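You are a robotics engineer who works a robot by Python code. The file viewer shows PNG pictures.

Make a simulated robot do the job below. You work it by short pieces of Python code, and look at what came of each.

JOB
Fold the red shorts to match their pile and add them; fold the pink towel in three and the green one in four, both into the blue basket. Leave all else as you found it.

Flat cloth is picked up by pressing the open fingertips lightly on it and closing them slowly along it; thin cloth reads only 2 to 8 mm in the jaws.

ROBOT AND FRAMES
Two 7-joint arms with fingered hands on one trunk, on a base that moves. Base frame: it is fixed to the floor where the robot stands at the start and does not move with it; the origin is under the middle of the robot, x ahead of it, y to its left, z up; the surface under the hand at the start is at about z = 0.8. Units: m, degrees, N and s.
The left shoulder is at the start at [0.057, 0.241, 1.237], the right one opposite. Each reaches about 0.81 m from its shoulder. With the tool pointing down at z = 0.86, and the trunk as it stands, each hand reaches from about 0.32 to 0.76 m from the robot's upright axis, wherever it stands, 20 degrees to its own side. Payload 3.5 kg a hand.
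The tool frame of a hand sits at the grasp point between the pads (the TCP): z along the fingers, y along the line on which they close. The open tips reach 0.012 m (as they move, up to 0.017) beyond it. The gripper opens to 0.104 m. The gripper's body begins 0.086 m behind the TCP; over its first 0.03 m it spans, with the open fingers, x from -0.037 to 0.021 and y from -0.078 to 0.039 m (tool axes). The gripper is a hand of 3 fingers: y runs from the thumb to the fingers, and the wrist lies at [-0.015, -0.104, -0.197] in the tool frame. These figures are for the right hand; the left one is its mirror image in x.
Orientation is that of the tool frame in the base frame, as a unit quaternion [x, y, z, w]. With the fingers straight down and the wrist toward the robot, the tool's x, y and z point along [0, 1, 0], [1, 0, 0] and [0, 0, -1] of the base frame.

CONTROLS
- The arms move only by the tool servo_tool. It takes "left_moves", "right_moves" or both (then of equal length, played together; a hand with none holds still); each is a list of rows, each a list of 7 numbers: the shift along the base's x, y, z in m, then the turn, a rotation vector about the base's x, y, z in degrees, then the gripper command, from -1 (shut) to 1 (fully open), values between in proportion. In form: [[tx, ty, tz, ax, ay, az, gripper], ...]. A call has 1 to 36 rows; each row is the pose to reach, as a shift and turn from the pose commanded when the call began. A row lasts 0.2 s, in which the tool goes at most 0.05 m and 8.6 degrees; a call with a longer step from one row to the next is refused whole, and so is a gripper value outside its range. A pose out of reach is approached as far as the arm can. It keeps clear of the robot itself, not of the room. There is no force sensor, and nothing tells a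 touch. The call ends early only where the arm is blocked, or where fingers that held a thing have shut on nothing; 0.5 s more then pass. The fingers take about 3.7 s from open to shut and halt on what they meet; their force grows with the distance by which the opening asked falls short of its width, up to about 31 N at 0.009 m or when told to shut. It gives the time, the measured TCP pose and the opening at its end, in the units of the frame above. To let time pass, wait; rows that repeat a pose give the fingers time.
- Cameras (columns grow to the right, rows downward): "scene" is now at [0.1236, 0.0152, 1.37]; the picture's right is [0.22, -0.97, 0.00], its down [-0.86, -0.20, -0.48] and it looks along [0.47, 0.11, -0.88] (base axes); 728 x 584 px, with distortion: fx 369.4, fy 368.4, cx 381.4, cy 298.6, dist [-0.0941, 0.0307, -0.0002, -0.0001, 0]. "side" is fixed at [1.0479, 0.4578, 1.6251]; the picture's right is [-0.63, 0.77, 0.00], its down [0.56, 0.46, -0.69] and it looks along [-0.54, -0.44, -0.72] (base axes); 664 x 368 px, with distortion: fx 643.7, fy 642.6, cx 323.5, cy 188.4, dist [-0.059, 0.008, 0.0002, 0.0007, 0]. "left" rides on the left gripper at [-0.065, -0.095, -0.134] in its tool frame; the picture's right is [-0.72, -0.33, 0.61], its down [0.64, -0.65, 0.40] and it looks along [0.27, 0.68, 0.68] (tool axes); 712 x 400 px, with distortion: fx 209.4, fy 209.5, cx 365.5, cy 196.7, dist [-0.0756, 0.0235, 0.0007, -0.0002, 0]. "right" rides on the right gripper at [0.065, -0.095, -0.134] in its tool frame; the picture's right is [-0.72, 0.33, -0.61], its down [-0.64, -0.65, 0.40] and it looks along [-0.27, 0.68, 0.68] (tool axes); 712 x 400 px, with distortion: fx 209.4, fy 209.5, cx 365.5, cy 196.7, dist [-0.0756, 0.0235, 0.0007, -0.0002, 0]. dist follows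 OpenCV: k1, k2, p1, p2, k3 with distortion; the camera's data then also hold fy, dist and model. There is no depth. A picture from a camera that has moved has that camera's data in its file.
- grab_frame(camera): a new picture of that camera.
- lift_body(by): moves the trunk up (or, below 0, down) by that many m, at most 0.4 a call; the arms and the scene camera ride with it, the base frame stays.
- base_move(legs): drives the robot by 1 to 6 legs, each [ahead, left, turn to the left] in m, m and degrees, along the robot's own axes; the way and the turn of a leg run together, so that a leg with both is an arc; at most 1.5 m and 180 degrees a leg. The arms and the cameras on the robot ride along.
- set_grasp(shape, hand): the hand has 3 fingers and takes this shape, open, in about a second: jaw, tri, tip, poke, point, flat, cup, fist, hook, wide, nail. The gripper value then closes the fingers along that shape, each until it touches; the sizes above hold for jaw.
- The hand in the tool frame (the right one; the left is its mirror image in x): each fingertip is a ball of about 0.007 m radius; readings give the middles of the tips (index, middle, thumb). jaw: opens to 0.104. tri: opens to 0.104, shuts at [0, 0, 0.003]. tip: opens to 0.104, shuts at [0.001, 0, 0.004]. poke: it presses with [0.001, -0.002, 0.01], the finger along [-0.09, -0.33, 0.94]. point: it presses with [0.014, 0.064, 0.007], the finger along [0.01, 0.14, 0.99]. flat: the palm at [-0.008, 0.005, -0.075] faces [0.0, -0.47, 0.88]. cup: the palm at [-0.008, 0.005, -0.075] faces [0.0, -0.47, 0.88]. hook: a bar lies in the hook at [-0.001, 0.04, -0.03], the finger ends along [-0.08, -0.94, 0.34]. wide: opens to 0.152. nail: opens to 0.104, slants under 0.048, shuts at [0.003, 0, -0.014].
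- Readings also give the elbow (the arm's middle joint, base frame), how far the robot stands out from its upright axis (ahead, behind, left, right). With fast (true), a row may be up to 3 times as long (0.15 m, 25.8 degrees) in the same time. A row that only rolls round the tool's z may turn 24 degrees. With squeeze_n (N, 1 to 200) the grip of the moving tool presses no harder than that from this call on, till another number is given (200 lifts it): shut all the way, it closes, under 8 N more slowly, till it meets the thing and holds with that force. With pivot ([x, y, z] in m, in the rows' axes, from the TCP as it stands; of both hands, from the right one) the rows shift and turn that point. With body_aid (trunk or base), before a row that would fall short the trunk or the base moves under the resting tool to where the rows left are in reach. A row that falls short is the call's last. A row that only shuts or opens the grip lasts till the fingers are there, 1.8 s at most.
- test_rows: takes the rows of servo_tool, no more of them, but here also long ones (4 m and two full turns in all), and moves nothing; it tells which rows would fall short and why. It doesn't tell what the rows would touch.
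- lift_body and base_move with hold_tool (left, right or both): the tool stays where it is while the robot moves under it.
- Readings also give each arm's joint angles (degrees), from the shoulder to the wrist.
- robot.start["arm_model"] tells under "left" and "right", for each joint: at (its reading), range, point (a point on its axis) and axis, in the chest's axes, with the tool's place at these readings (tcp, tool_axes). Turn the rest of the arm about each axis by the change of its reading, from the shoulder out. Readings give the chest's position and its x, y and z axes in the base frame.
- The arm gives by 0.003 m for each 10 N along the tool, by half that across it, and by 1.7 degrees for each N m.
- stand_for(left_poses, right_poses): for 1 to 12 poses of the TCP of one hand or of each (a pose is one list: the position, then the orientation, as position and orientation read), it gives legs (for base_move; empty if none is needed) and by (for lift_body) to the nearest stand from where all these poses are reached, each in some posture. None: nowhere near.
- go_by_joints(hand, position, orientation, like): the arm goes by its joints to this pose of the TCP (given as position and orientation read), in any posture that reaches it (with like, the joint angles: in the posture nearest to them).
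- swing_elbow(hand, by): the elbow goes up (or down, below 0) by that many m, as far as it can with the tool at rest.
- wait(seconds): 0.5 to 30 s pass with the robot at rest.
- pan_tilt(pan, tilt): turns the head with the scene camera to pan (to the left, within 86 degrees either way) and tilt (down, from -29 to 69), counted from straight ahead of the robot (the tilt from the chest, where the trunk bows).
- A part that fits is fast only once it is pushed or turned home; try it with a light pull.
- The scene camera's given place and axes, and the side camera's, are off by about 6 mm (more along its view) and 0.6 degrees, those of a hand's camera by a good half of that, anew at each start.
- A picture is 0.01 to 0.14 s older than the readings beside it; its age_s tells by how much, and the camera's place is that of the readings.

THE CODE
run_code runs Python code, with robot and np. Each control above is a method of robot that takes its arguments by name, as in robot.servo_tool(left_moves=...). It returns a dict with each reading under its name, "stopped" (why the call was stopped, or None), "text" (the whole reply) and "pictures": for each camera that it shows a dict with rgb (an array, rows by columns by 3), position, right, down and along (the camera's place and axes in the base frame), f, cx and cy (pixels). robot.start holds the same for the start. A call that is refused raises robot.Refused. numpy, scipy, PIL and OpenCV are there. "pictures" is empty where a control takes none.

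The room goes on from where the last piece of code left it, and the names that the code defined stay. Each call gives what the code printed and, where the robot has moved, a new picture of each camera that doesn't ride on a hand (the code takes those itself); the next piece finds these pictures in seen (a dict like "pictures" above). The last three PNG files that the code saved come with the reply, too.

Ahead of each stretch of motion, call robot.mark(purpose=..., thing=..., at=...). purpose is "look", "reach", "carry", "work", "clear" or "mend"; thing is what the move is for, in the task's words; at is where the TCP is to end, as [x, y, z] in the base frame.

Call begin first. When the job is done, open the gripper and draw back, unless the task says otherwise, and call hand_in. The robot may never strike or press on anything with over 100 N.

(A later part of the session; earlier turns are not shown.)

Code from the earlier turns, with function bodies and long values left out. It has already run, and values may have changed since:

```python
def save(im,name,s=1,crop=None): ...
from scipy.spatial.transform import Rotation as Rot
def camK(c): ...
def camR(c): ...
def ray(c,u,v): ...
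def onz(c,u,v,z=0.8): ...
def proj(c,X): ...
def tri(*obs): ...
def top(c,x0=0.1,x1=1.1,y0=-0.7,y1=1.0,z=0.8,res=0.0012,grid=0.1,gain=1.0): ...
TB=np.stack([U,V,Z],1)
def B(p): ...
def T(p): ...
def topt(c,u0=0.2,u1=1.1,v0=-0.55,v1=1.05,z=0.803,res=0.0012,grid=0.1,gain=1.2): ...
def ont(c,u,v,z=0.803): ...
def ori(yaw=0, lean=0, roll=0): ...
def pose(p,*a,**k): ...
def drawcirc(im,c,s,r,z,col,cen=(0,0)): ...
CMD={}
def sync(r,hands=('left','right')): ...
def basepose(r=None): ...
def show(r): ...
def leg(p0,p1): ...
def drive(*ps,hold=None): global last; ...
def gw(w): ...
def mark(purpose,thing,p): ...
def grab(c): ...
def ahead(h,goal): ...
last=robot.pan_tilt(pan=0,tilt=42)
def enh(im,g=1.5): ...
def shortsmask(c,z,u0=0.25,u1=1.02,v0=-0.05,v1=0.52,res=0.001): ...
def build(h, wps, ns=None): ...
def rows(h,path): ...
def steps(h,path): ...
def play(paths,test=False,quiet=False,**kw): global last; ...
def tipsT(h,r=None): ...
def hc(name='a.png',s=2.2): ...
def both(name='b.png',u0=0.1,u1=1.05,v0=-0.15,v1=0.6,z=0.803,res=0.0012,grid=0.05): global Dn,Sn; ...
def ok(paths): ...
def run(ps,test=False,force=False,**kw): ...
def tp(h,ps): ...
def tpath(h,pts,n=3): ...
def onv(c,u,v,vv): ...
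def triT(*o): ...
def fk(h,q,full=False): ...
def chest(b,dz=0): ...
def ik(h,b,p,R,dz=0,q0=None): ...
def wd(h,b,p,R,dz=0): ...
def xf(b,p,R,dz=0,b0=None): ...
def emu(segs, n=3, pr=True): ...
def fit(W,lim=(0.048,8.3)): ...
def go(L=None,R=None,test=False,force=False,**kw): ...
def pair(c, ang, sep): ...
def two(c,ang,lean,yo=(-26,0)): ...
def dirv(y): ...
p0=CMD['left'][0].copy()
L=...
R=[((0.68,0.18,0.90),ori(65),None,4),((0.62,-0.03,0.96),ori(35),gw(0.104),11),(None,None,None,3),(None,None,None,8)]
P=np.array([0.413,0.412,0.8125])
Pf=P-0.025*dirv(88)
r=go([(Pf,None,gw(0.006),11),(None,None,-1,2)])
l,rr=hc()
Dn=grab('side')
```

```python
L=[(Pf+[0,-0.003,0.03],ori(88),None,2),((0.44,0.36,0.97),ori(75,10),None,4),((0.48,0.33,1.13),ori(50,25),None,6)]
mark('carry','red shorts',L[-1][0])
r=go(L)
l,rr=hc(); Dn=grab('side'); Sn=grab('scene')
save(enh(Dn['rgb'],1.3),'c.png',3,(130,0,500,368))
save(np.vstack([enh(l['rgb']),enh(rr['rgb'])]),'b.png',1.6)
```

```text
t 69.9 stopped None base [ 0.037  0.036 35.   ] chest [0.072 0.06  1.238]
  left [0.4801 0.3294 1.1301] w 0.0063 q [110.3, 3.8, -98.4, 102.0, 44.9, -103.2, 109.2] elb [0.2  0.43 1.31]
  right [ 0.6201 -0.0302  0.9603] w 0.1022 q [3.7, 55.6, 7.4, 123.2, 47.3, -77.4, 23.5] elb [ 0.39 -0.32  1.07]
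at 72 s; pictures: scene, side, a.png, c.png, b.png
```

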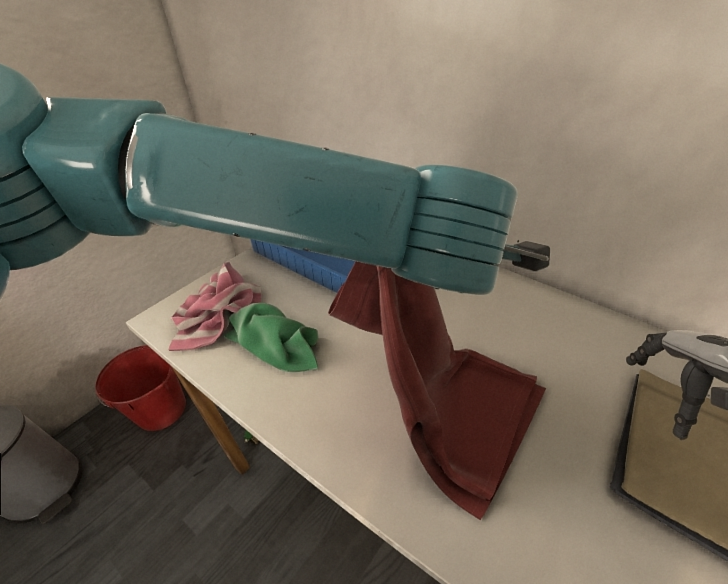

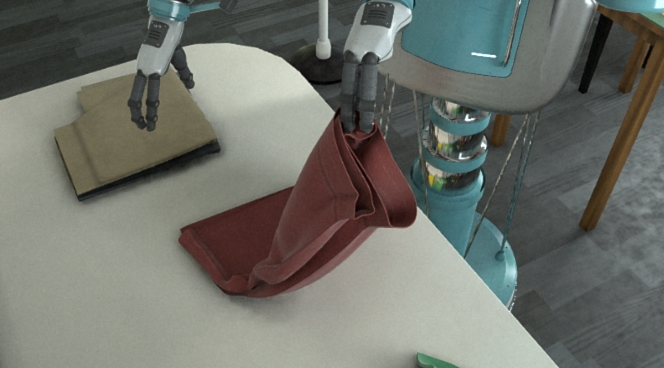

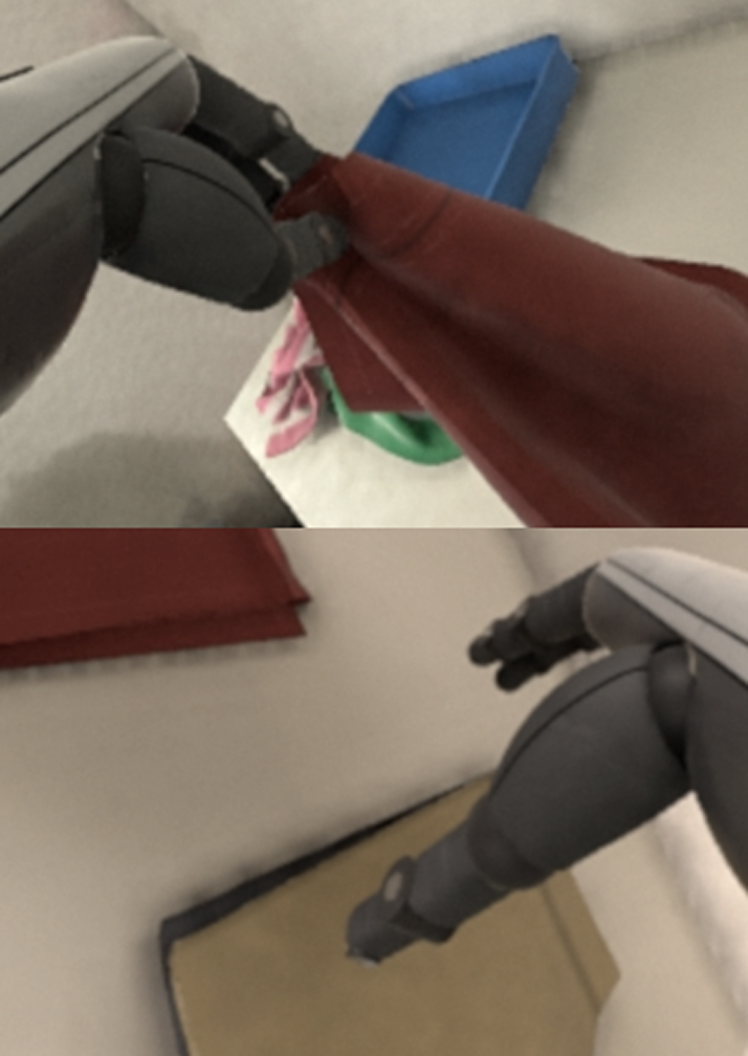

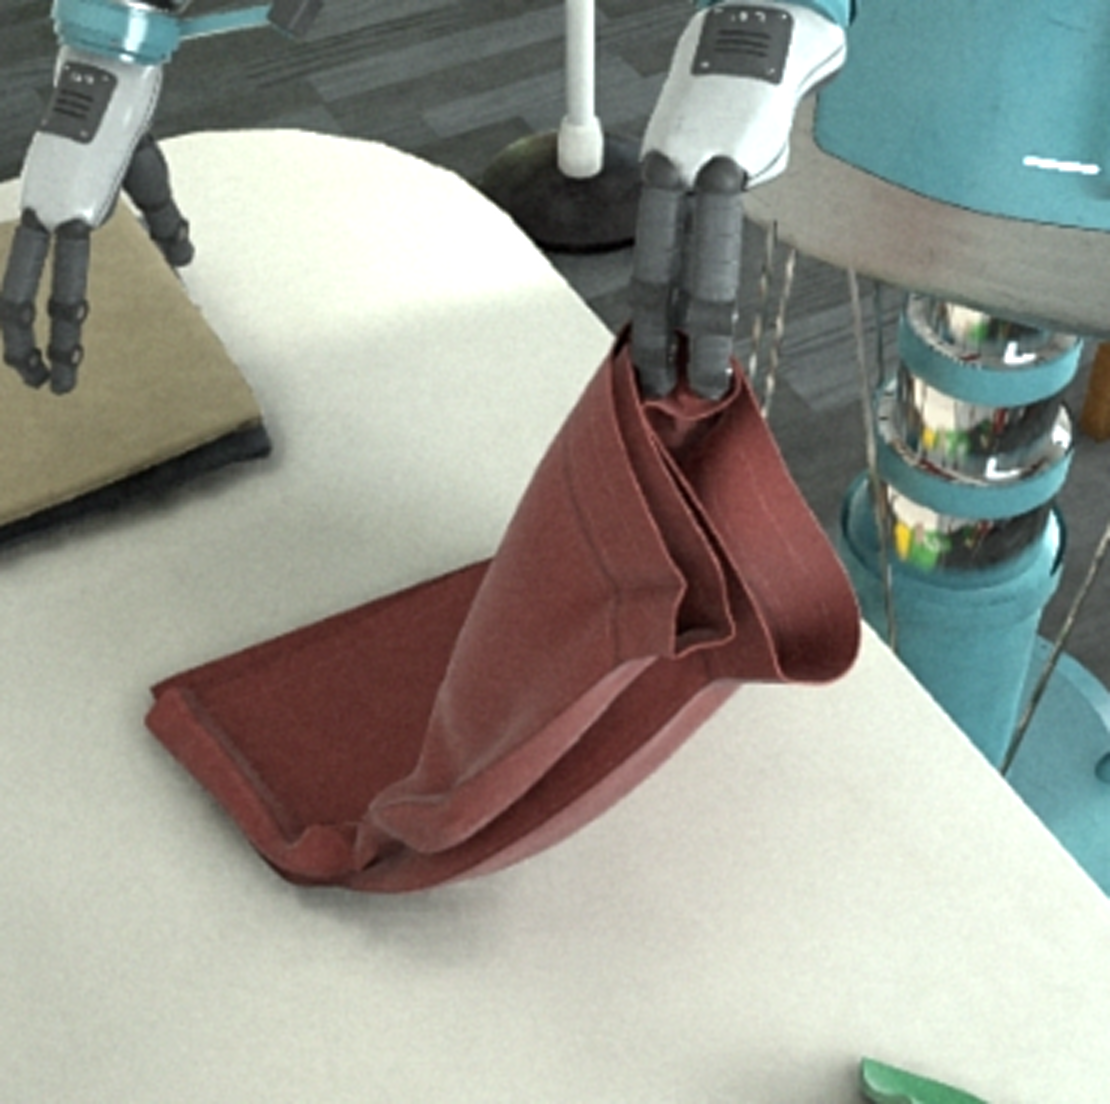

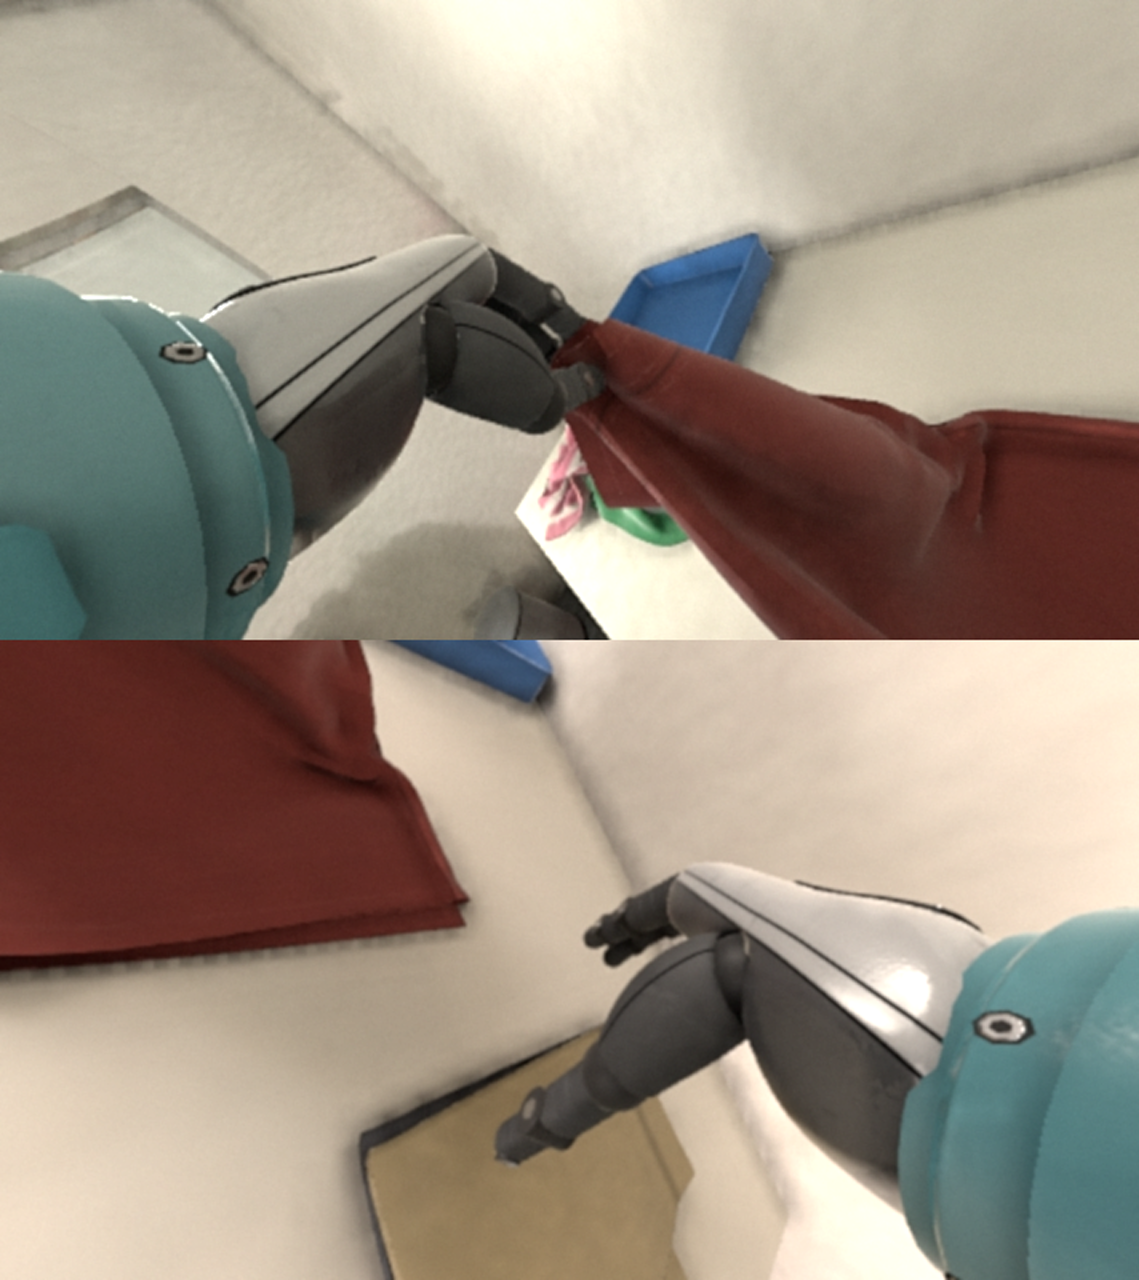

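```python
def lift(by,hold=None):
    global last
    kw={'hold_tool':hold} if hold else {}
    last=robot.lift_body(by=by,**kw); sync(last); show(last); return last
def rel(p,b=None):
    b=basepose() if b is None else b
    return Rot.from_euler('z',b[2],degrees=True).apply([p[0],p[1],0])+[b[0],b[1],p[2]]
mark('carry','red shorts',rel((0.52,0.10,1.38)))
lift(0.25)
L=[(rel((0.53,0.05,1.385)),ori(5,18),None,6),(rel((0.52,0.10,1.385)),ori(-45,12),None,7)]
R=[(rel((0.47,-0.30,1.21)),ori(55,25),None,6),(rel((0.47,-0.24,1.21)),ori(75,50),None,7)]
go(L,R,test=True)
```

```text
t 75.4 stopped None base [ 0.037  0.036 35.   ] chest [0.044 0.04  1.489]
  left [0.4802 0.3303 1.3794] w 0.0063 q [74.5, 0.4, -68.3, 95.0, 7.3, -111.5, 75.5] elb [0.18 0.4  1.42]
  right [ 0.6204 -0.0298  1.2093] w 0.1022 q [9.0, 57.4, -3.7, 115.9, 47.4, -74.6, 24.3] elb [ 0.39 -0.32  1.33]
{'left': (np.float64(0.012), np.float64(7.59)), 'right': (np.float64(0.0187), np.float64(5.28))} every row is in reach
at 76 s; pictures: scene, side
```

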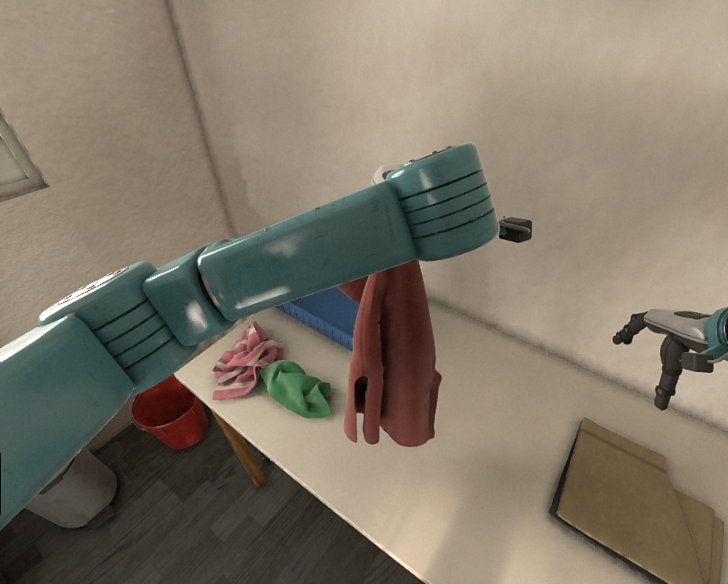

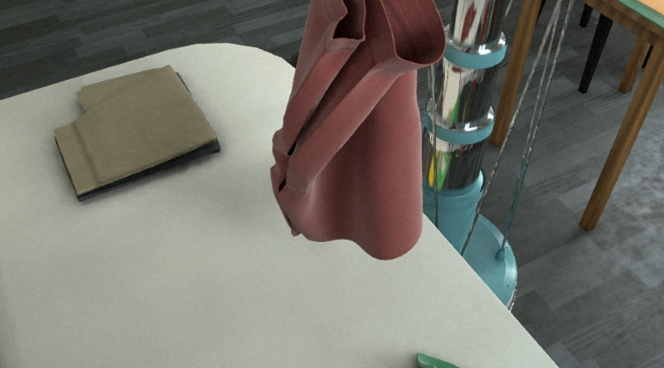

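```python
L=[(rel((0.52,0.05,1.385)),ori(-10,18),None,8),(rel((0.47,0.08,1.385)),ori(-78,15),None,9)]
R=[(rel((0.45,-0.32,1.21)),ori(60,30),None,8),(rel((0.43,-0.25,1.20)),ori(90,55),None,9)]
if go(L,R,test=True):
    mark('reach','red shorts',R[-1][0])
    r=go(L,R)
    l,rr=hc(); Dn=grab('side'); Sn=grab('scene')
    save(enh(Sn['rgb'],1.5),'c.png',3,(200,120,620,480))
    save(np.vstack([enh(l['rgb']),enh(rr['rgb'])]),'b.png',1.6)
```

```text
{'left': (np.float64(0.0101), np.float64(7.56)), 'right': (np.float64(0.0093), np.float64(4.83))} every row is in reach
t 84.0 stopped None base [ 0.037  0.036 35.   ] chest [0.044 0.04  1.489]
  left [0.3763 0.3709 1.386 ] w 0.0036 q [76.3, 20.6, -46.6, 65.3, 111.0, -100.0, -63.5] elb [0.11 0.48 1.44]
  right [0.5326 0.0781 1.2012] w 0.1022 q [-4.2, 34.0, 6.0, 94.7, 125.3, -57.2, -88.2] elb [ 0.3  -0.28  1.24]
at 87 s; pictures: scene, side, a.png, c.png, b.png
```

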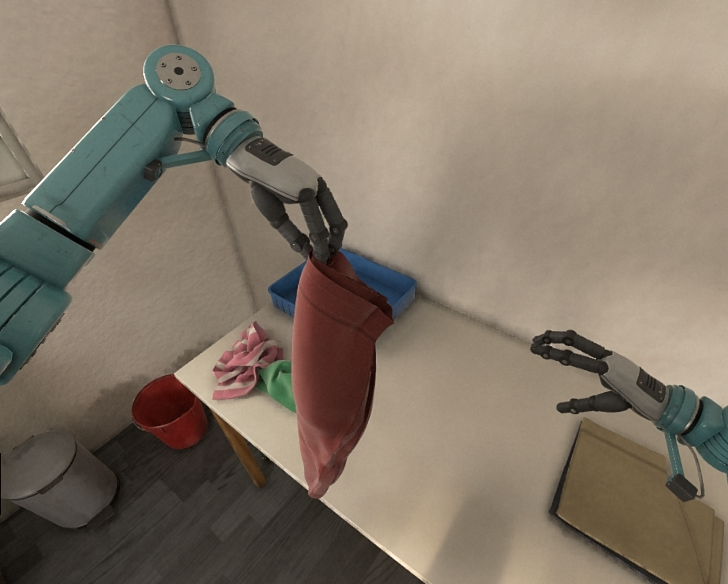

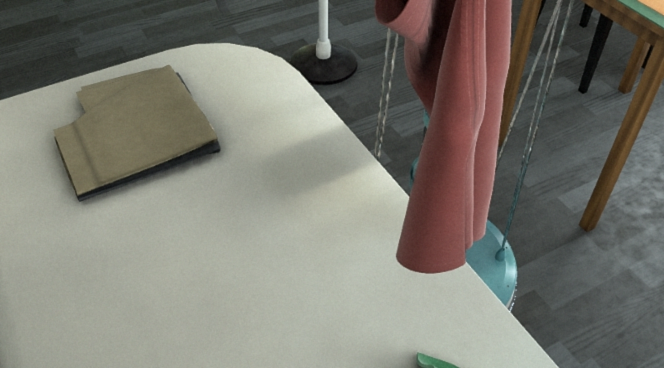

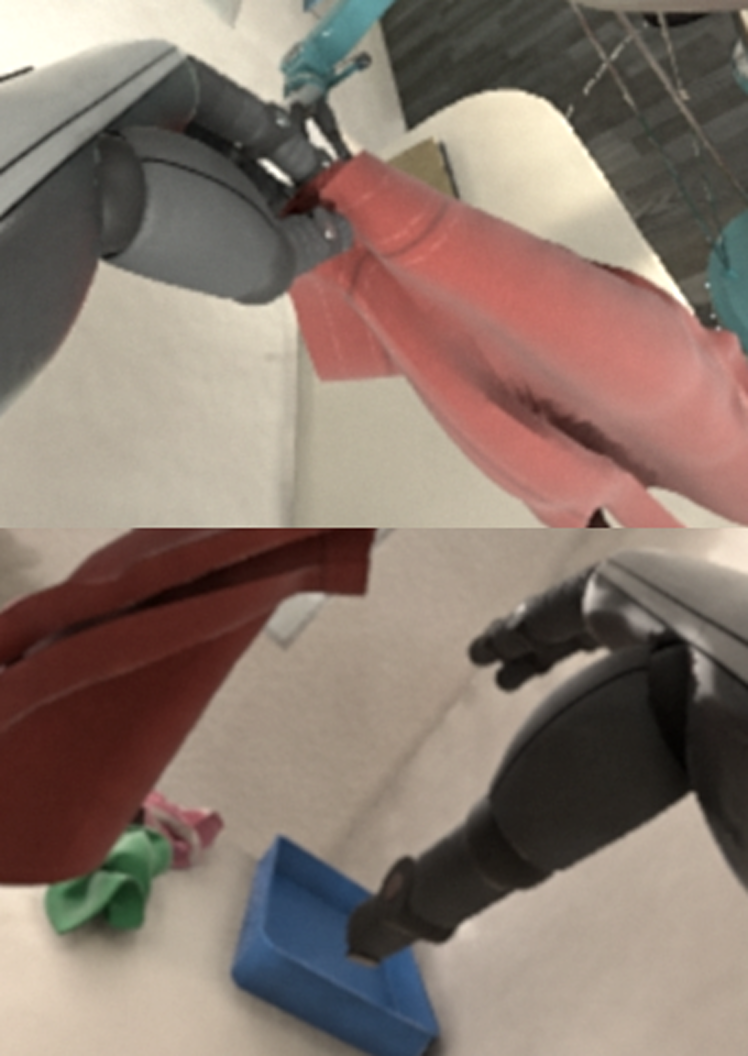

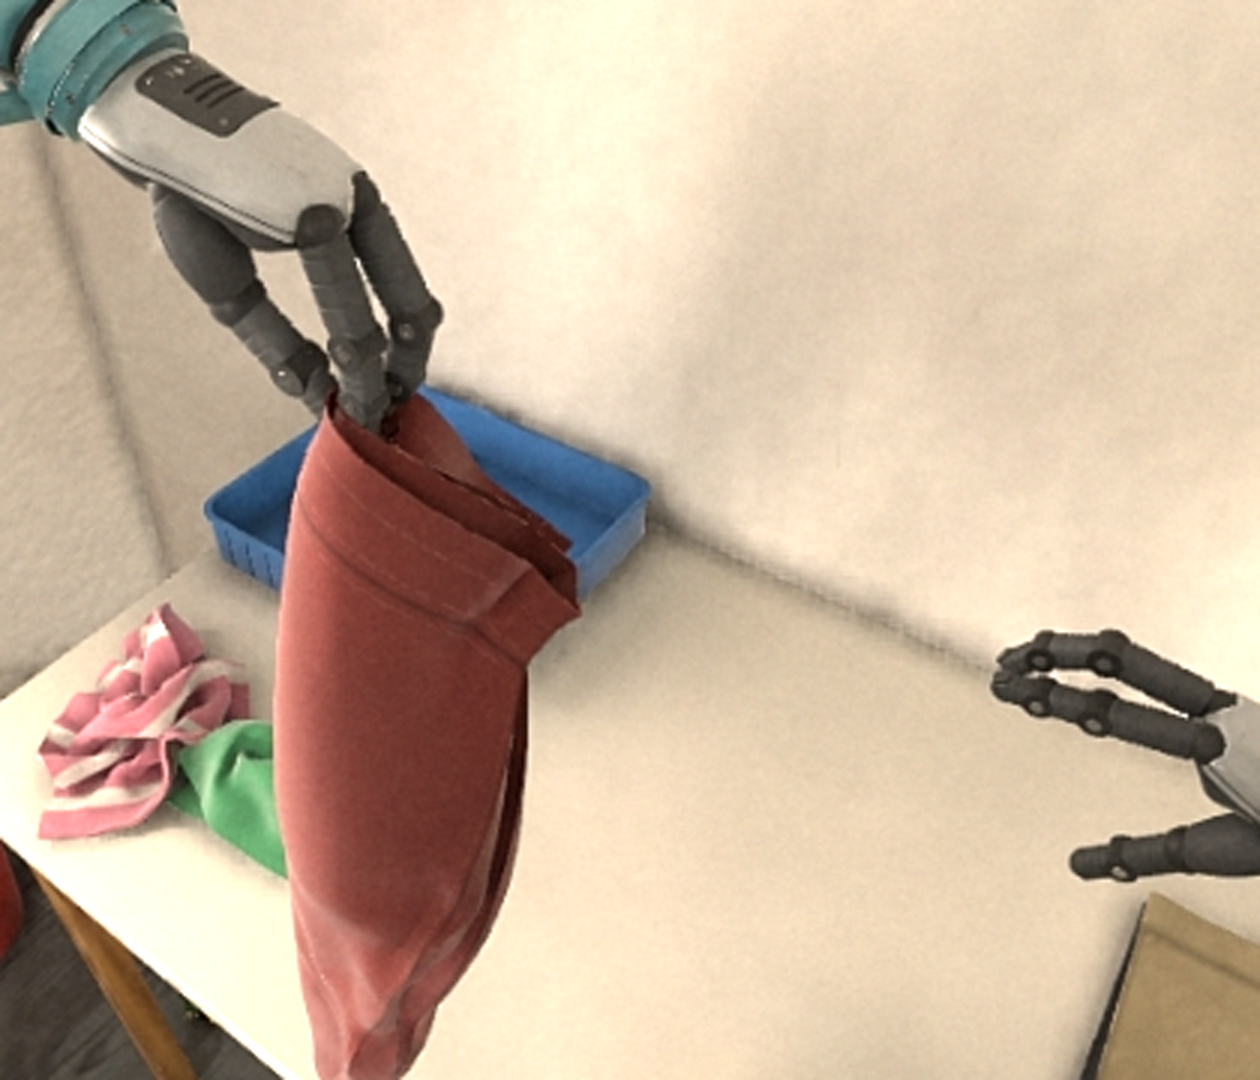

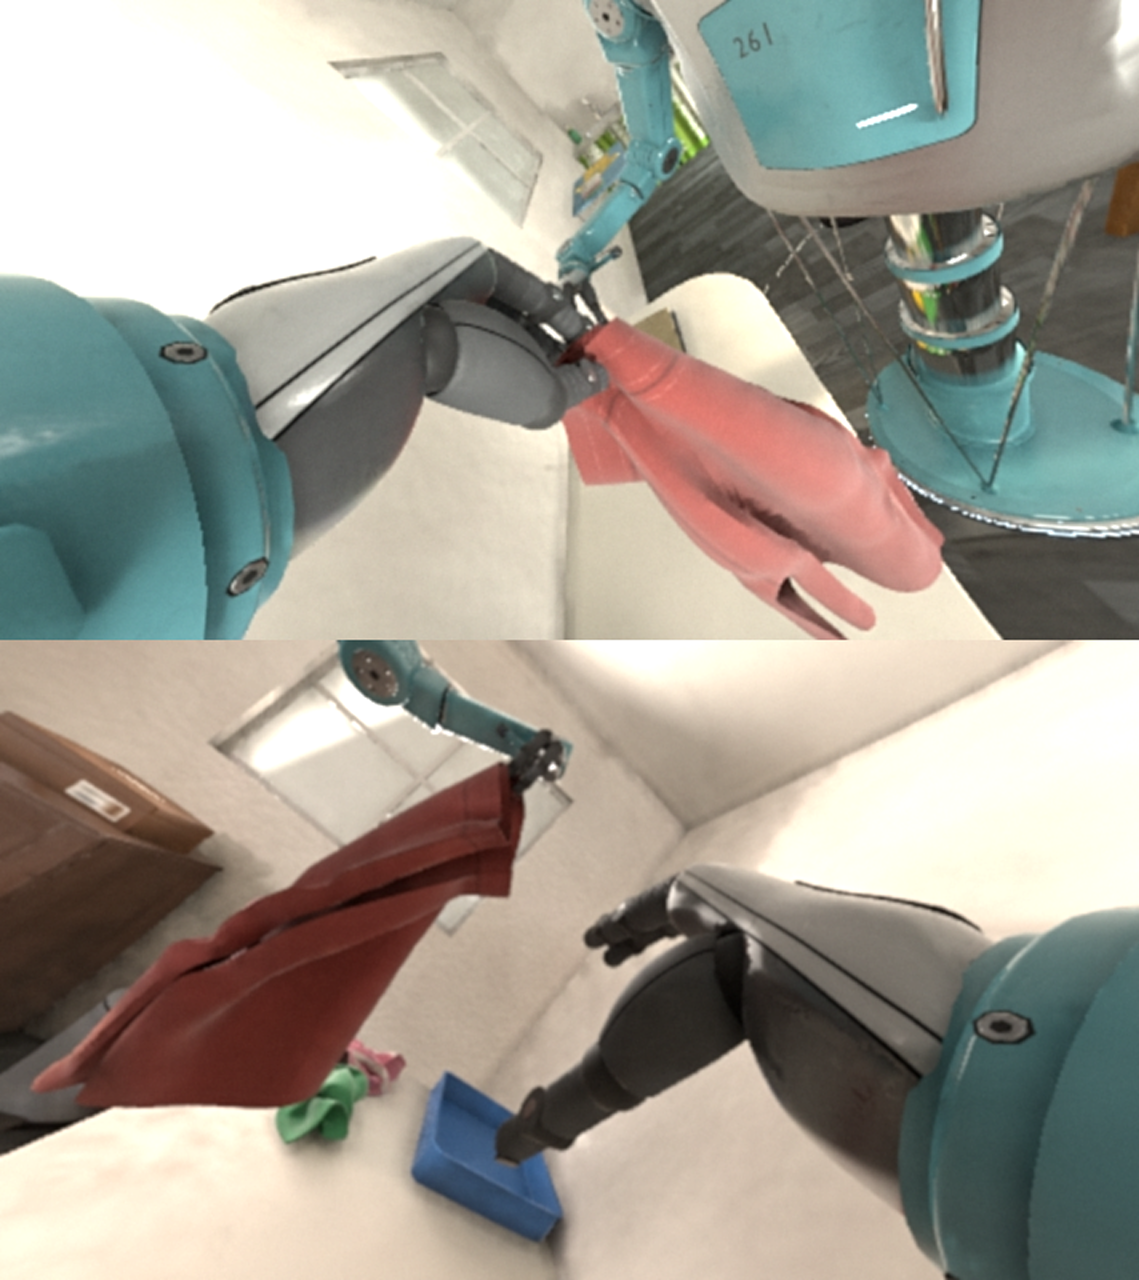

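```python
save(enh(rr['rgb'],1.6),'a.png',7,(240,40,380,190))
save(enh(Sn['rgb'],1.7),'b.png',8,(285,230,415,370))
save(enh(l['rgb'],1.0),'c.png',6,(330,180,480,330))
```

```text
at 87 s; pictures: a.png, b.png, c.png
```

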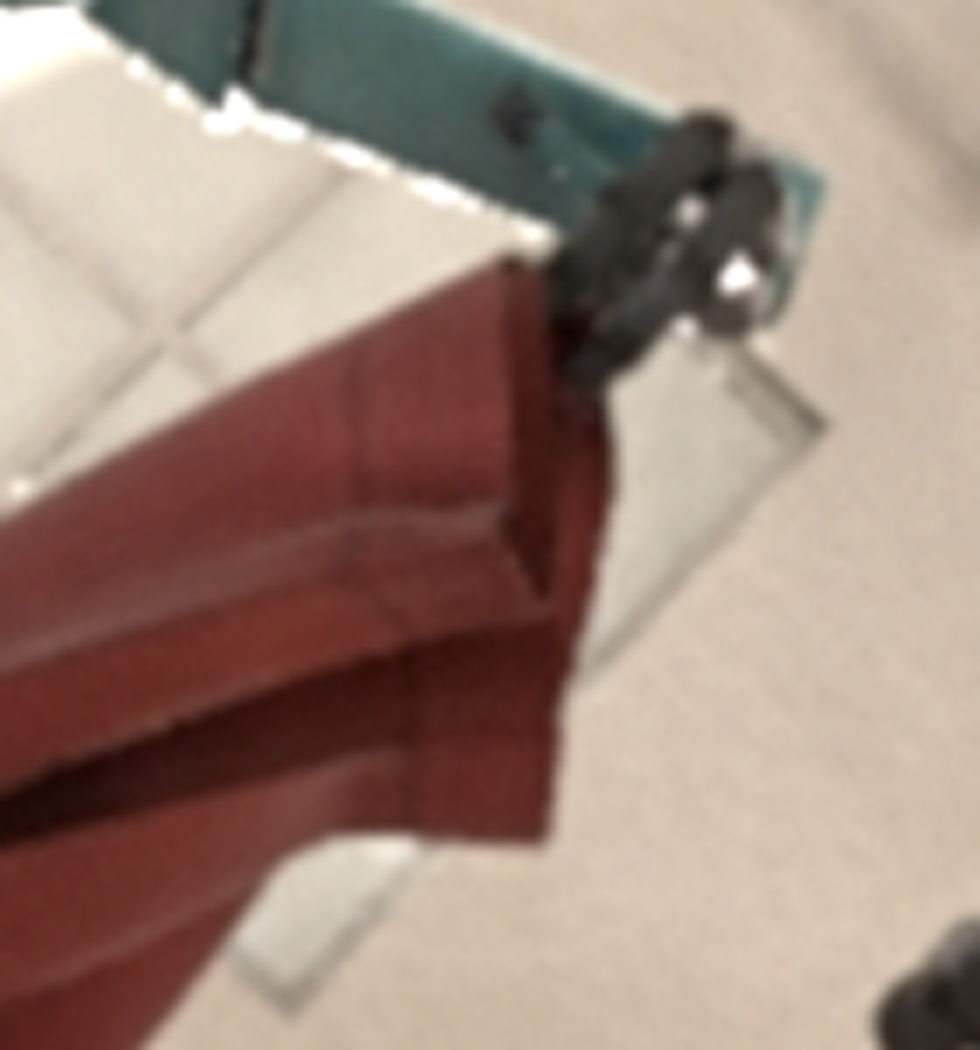

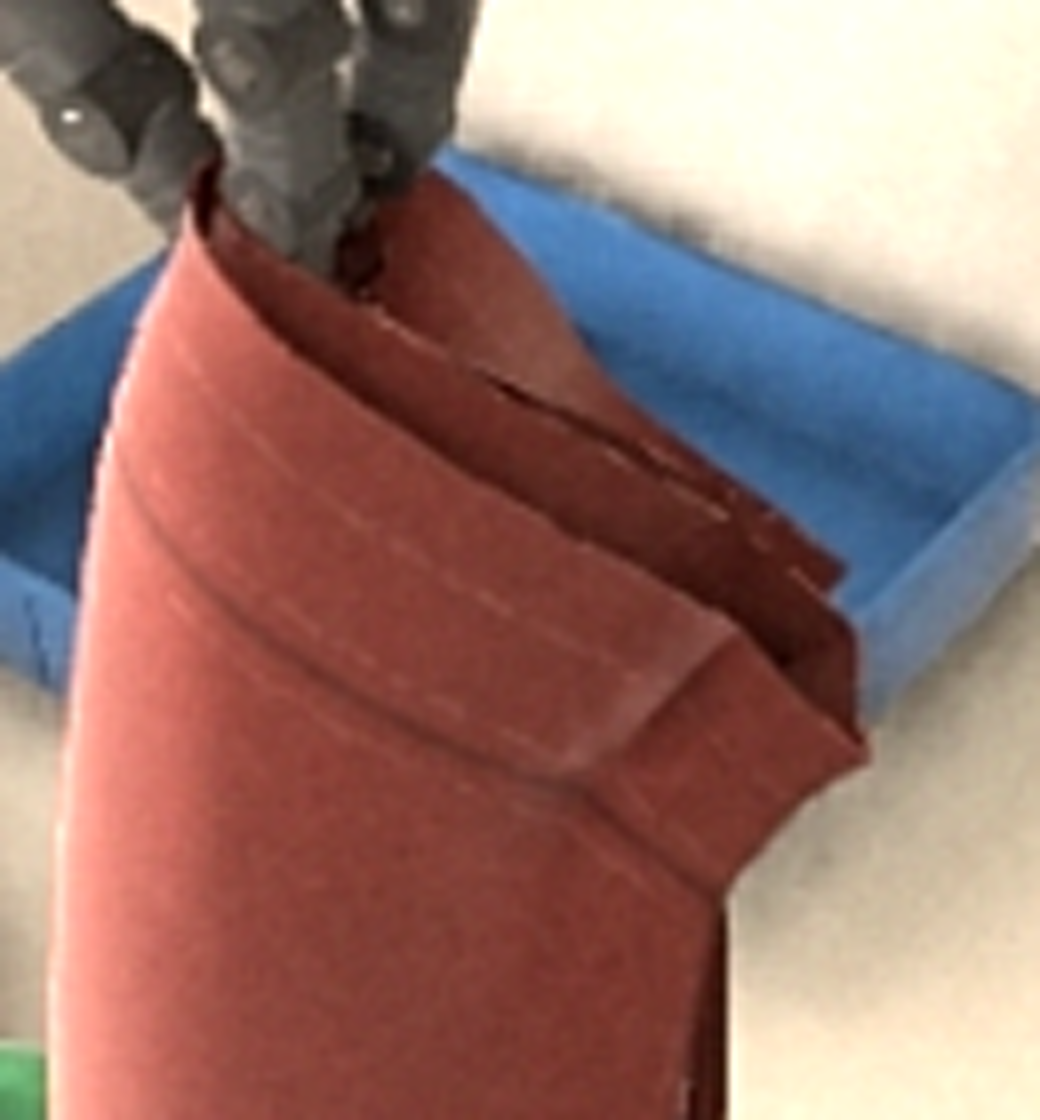

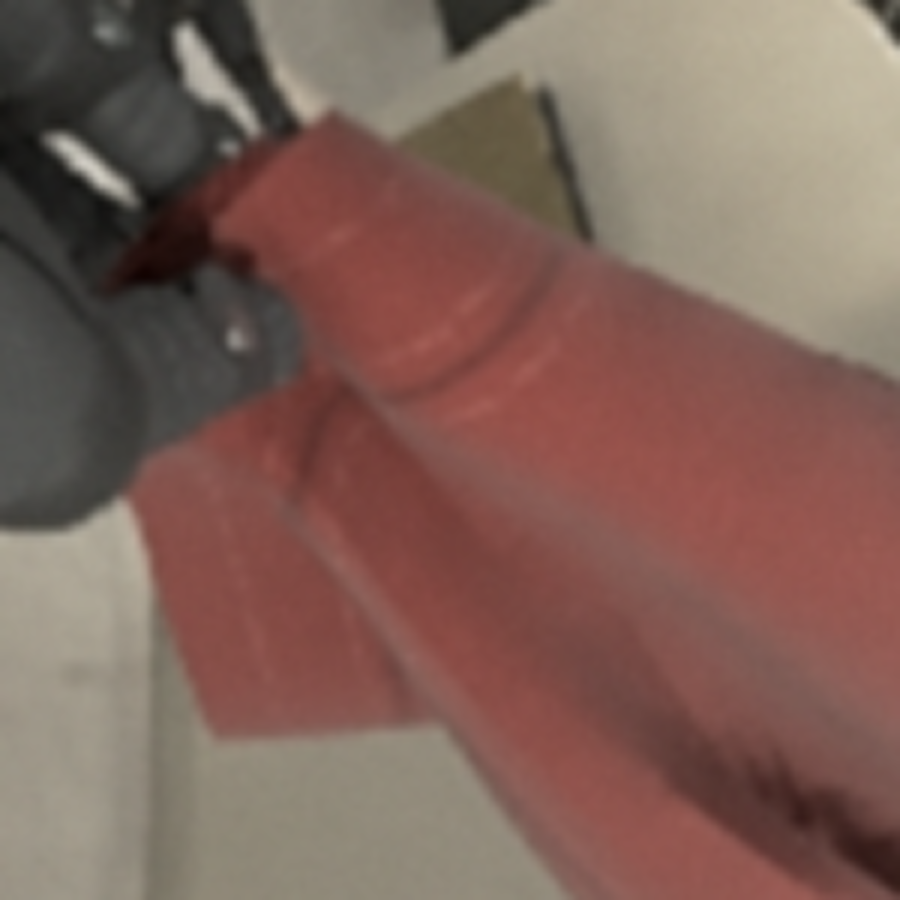

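```python
def px(c,p,s=1,o=(0,0)): return (c,o[0]+(p[0]+.5)/s-.5,o[1]+(p[1]+.5)/s-.5)
Rp=lambda p:px(rr,p,7,(240,40)); Sp=lambda p:px(Sn,p,8,(285,230)); Lp=lambda p:px(l,p,6,(330,180))
print('top kink waist',triT(Rp((500,512)),Sp((738,628))))
print('top end waist',triT(Rp((548,608)),Sp((866,757))))
print('top kink seam',triT(Rp((355,515)),Sp((565,778))))
print('top end seam',triT(Rp((408,640)),Sp((722,897))))
print('bottom end waist',triT(Rp((548,845)),Lp((220,738))),triT(Rp((548,845)),Sp((845,575))),triT(Rp((548,845)),(Dn,379,21)))
print('bottom end seam',triT(Rp((415,835)),Lp((412,720))))
print('L',T(last['left_position']))
save(enh(Dn['rgb'],1.2),'a.png',6,(350,0,520,130))
```

```text
top kink waist (array([0.4028, 0.2996, 1.3188]), array([0.0016, 0.0016]))
top end waist (array([0.4215, 0.2803, 1.297 ]), array([0.0086, 0.0086]))
top kink seam (array([0.3756, 0.3152, 1.2968]), array([0.0022, 0.0022]))
top end seam (array([0.4004, 0.2959, 1.2714]), array([0.0085, 0.0085]))
bottom end waist (array([0.4708, 0.3645, 1.2773]), array([0.0077, 0.0077])) (array([0.468 , 0.3229, 1.2673]), array([0.0032, 0.0032])) (array([0.4657, 0.3311, 1.2663]), array([0.0002, 0.0002]))
bottom end seam (array([0.4399, 0.3602, 1.2506]), array([0.0056, 0.0056]))
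L [0.37626621 0.37086039 1.386     ]
at 87 s; pictures: a.png
```

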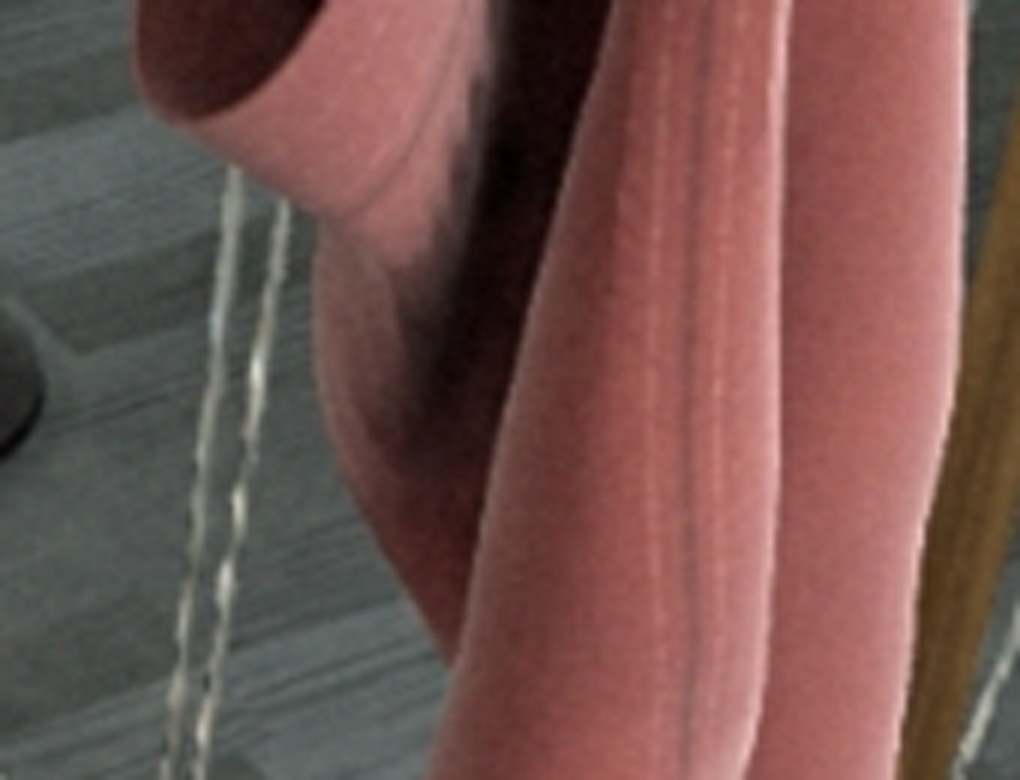

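```python
def oriv(z,y):
    z=np.array(z,float); z/=np.linalg.norm(z); y=np.array(y,float); y-=z*(y@z); y/=np.linalg.norm(y)
    return Rot.from_matrix(TB@np.stack([np.cross(y,z),y,z],1))
def sph(az,el): return np.array([np.cos(np.radians(az))*np.cos(np.radians(el)),np.sin(np.radians(az))*np.cos(np.radians(el)),np.sin(np.radians(el))])
zc=sph(135,-27); Rc=oriv(zc,sph(45,-15))
G=np.array([0.412,0.332,1.280])
print(go(None,[(G-0.12*zc,Rc,None,8),(G,None,None,4)],test=True))
mark('reach','red shorts',G)
last=robot.set_grasp(shape='wide',hand='right'); print(last['right_fingertips'],last['right_width'])
r=go(None,[(G-0.11*zc,Rc,1,8)])
l=grab('left'); rr=grab('right'); Dn=grab('side'); Sn=grab('scene')
save(enh(Sn['rgb'],1.5),'c.png',4,(250,200,560,440))
save(enh(rr['rgb'],1.5),'b.png',3,(120,30,520,400))
```

```text
{'right': (np.float64(0.0364), np.float64(7.9))} every row is in reach
True
[[0.006, 0.0829, -0.0129], [-0.0116, 0.0811, -0.0124], [0.0025, -0.0831, -0.0134]] 0.1498
t 94.4 stopped None base [ 0.037  0.036 35.   ] chest [0.044 0.041 1.489]
  left [0.3765 0.3714 1.3858] w 0.0036 q [76.3, 20.6, -46.6, 65.3, 111.0, -99.9, -63.4] elb [0.11 0.48 1.44]
  right [0.4808 0.2629 1.3308] w 0.152 q [47.4, 41.6, -42.4, 105.8, 76.1, -52.3, 68.7] elb [ 0.46 -0.19  1.34]
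at 96 s; pictures: scene, side, c.png, b.png
```

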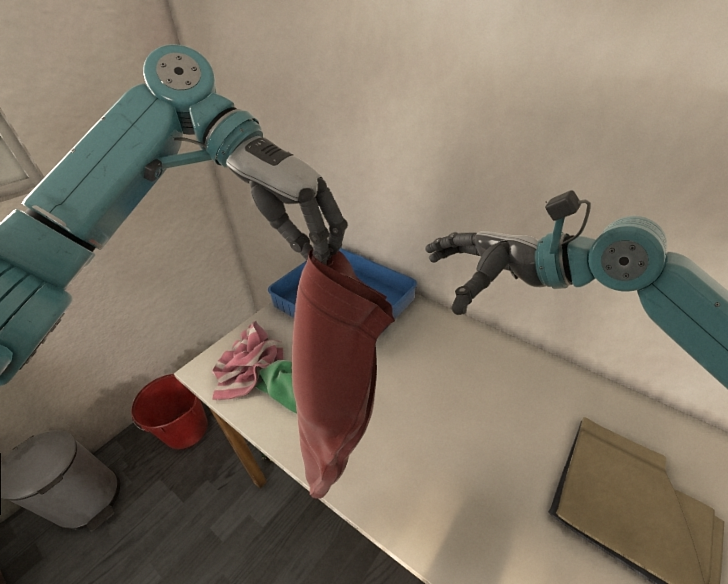

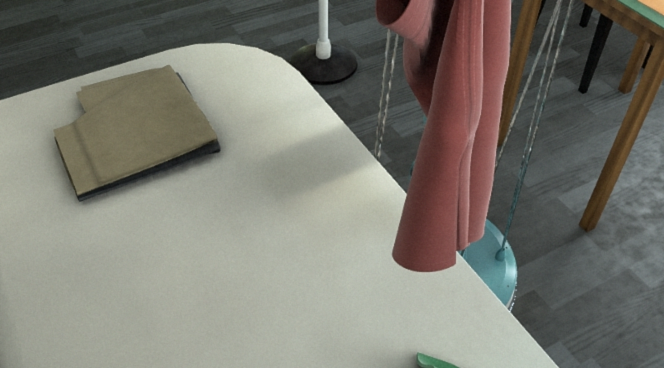

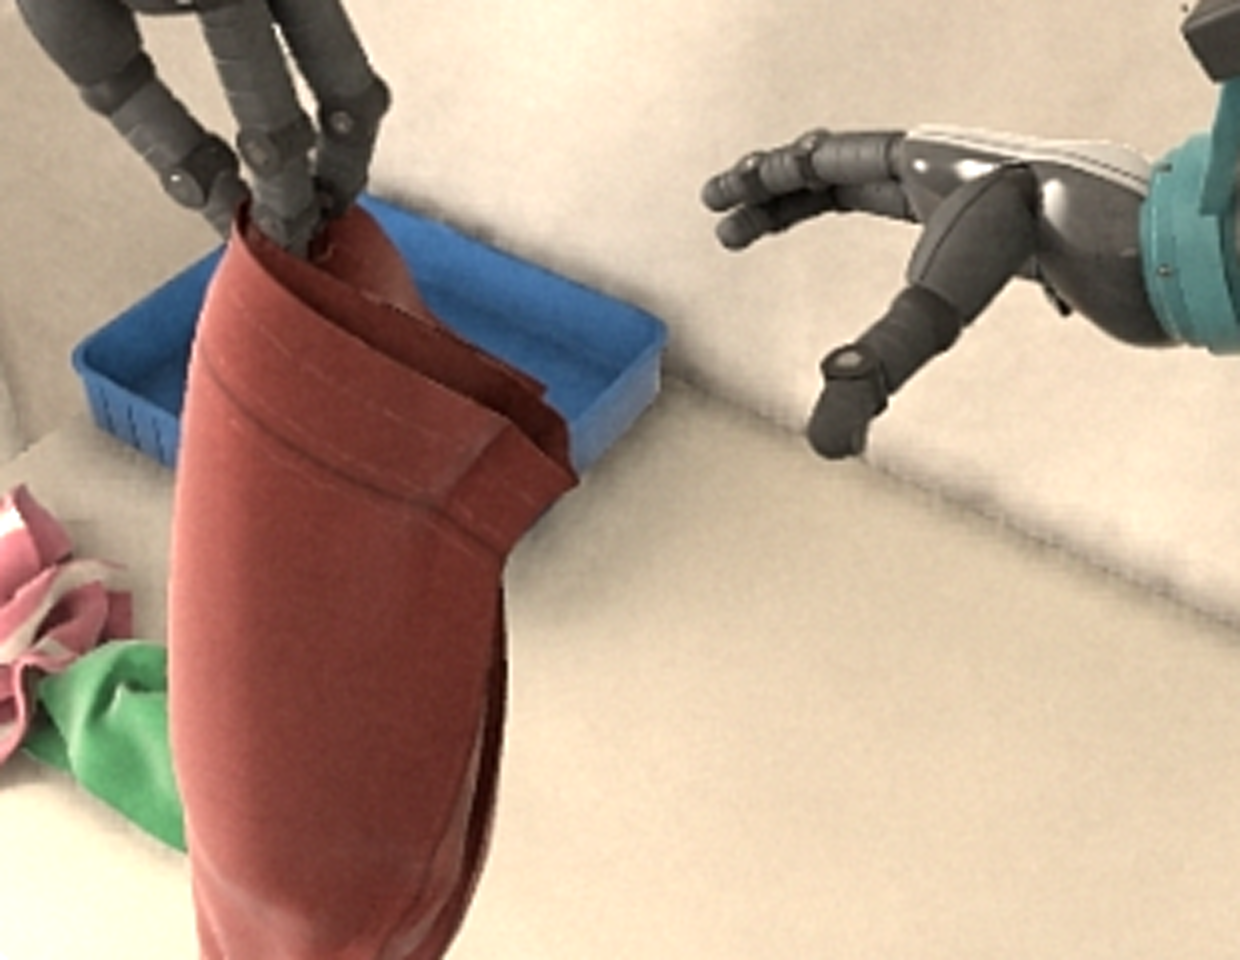

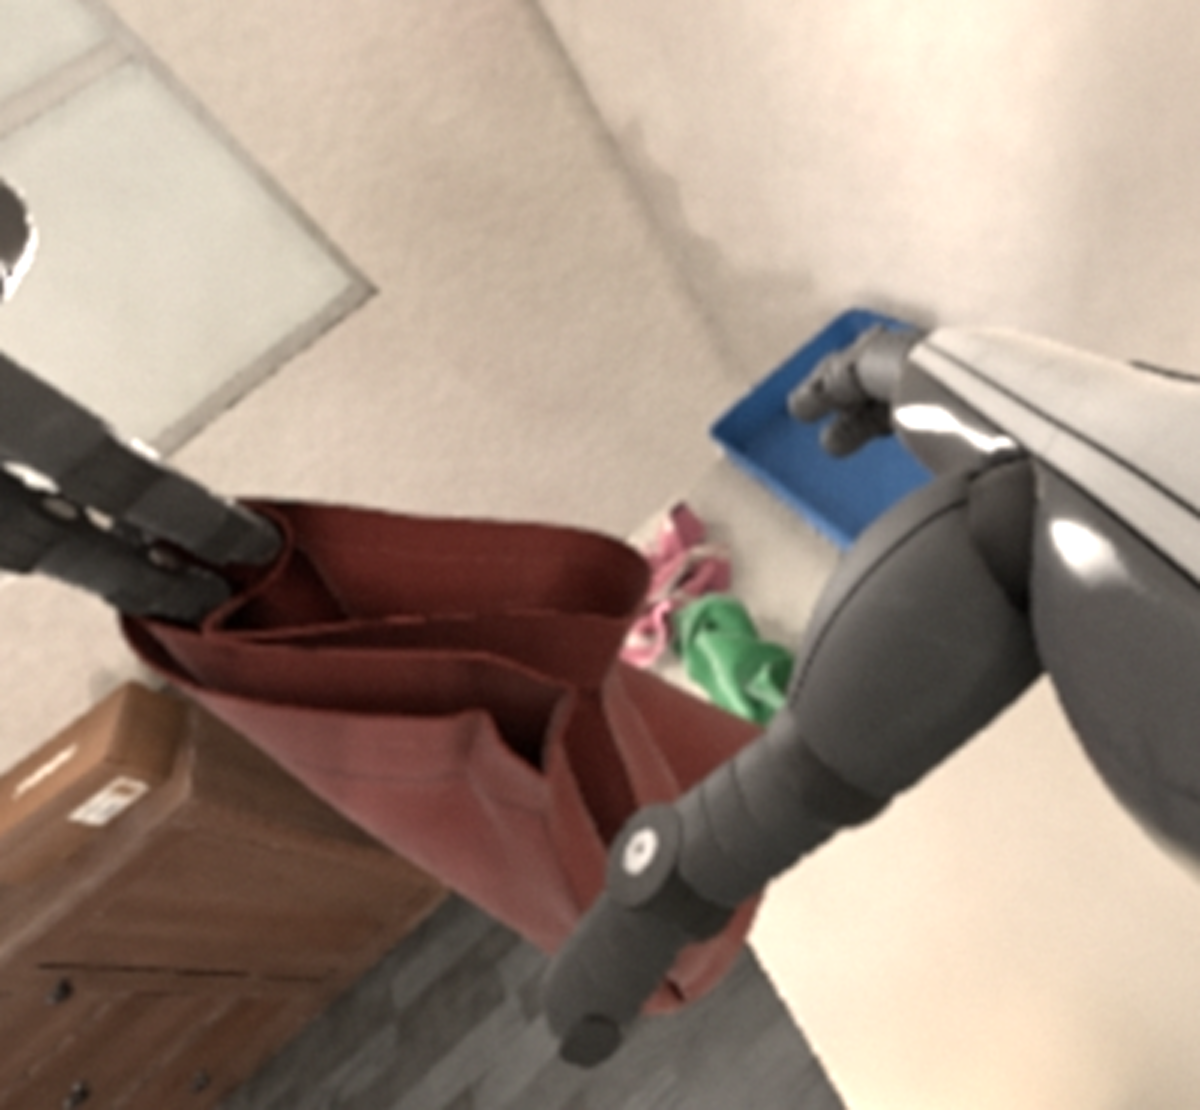

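```python
Rp=lambda p:px(rr,p,3,(120,30)); Sp=lambda p:px(Sn,p,4,(250,200))
pts={}
pts['kink']=triT(Rp((483,712)),Sp((510,420)))
pts['end']=triT(Rp((543,772)),Sp((578,483)))
pts['front']=triT(Rp((572,688)),Sp((565,425)))
pts['bottom']=triT(Rp((645,590)),Sp((545,385)))
pts['bottom2']=triT(Rp((648,575)),(Dn,377,14))
pts['kinkseam']=triT(Rp((470,778)),Sp((432,500)))
pts['Lfinger']=triT(Rp((210,600)),Sp((290,235)))
Rm=TB.T@Rc.as_matrix()
for k,(X,e) in pts.items(): print(k,X,e,'tool rel G',(Rm.T@(X-G)).round(3))
print((Rm.T@(T(last['left_position'])-G)).round(3), tipsT('left').round(3))
for c in (rr,Sn): print(proj(c,[B(t) for t in tipsT('right')]).round(1))
print(Rp((808,402)),Sp((835,430))[1:],Sp((718,192))[1:],Sp((735,232))[1:]) if False else None
print(Rp((808,402))[1:],Rp((842,432))[1:],Rp((590,1020))[1:],Sp((718,192))[1:],Sp((735,232))[1:],Sp((835,430))[1:])
```

```text
kink [0.4058 0.3014 1.3261] [0.0022 0.0022] tool rel G [ 0.026 -0.033 -0.036]
end [0.409  0.2782 1.31  ] [0.0038 0.0038] tool rel G [ 0.001 -0.041 -0.046]
front [0.4291 0.2964 1.3104] [0.0036 0.0036] tool rel G [ 0.007 -0.015 -0.047]
bottom [0.4649 0.3294 1.2875] [0.0052 0.0052] tool rel G [-0.003  0.037 -0.038]
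bottom2 [0.4734 0.343  1.2843] [0.0033 0.0033] tool rel G [-0.     0.053 -0.034]
kinkseam [0.3793 0.3118 1.3013] [0.0011 0.0011] tool rel G [ 0.014 -0.042 -0.002]
Lfinger [0.3713 0.353  1.3928] [0.0026 0.0026] tool rel G [ 0.114 -0.041 -0.012]
[ 0.116 -0.025 -0.001] [[0.37  0.356 1.384]
 [0.39  0.364 1.385]
 [0.375 0.37  1.386]]
[[391.  167.7]
 [401.5 179.6]
 [322.8 352.2]]
[[428.6 249.1]
 [432.6 258.7]
 [456.3 307.9]]
(389.0, 163.66666666666666) (400.3333333333333, 173.66666666666666) (316.33333333333337, 369.6666666666667) (429.125, 247.625) (433.375, 257.625) (458.375, 307.125)
at 96 s; pictures: none, as the robot has not moved
```

```python
G2=G+Rm@np.array([0.023,0.003,-0.002])
mark('reach','red shorts',G2)
r=go(None,[(G2-0.045*zc,None,0.85,3),(G2,None,0.65,3),(None,None,-0.3,9)])
rr0=grab('right')
r=go(None,[(None,None,-1,8)])
print(r['right_fingertips'])
l=grab('left'); rr=grab('right'); Dn=grab('side'); Sn=grab('scene')
save(enh(Sn['rgb'],1.5),'c.png',4,(250,200,560,440))
save(np.hstack([enh(c['rgb'],1.5)[130:400,150:450] for c in (rr0,rr)]),'b.png',2.5)
```

```text
t 102.3 stopped None base [ 0.037  0.036 35.   ] chest [0.044 0.04  1.489]
  left [0.3764 0.3707 1.3859] w 0.0035 q [76.3, 20.6, -46.6, 65.3, 111.0, -99.9, -63.4] elb [0.11 0.48 1.44]
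  right [0.4122 0.3429 1.3013] w 0.0286 q [47.2, 26.8, -49.8, 104.3, 56.1, -51.7, 81.3] elb [ 0.44 -0.12  1.31]
t 106.6 stopped None base [ 0.037  0.036 35.   ] chest [0.044 0.04  1.489]
  left [0.3764 0.3708 1.386 ] w 0.0035 q [76.3, 20.6, -46.6, 65.3, 111.0, -99.9, -63.4] elb [0.11 0.48 1.44]
  right [0.4123 0.3429 1.3013] w 0.0071 q [47.2, 26.8, -49.8, 104.3, 56.1, -51.6, 81.3] elb [ 0.44 -0.12  1.31]
[[0.0071, 0.0115, 0.0029], [-0.0108, 0.0078, 0.0018], [0.0037, -0.0034, 0.0002]]
at 109 s; pictures: scene, side, c.png, b.png
```

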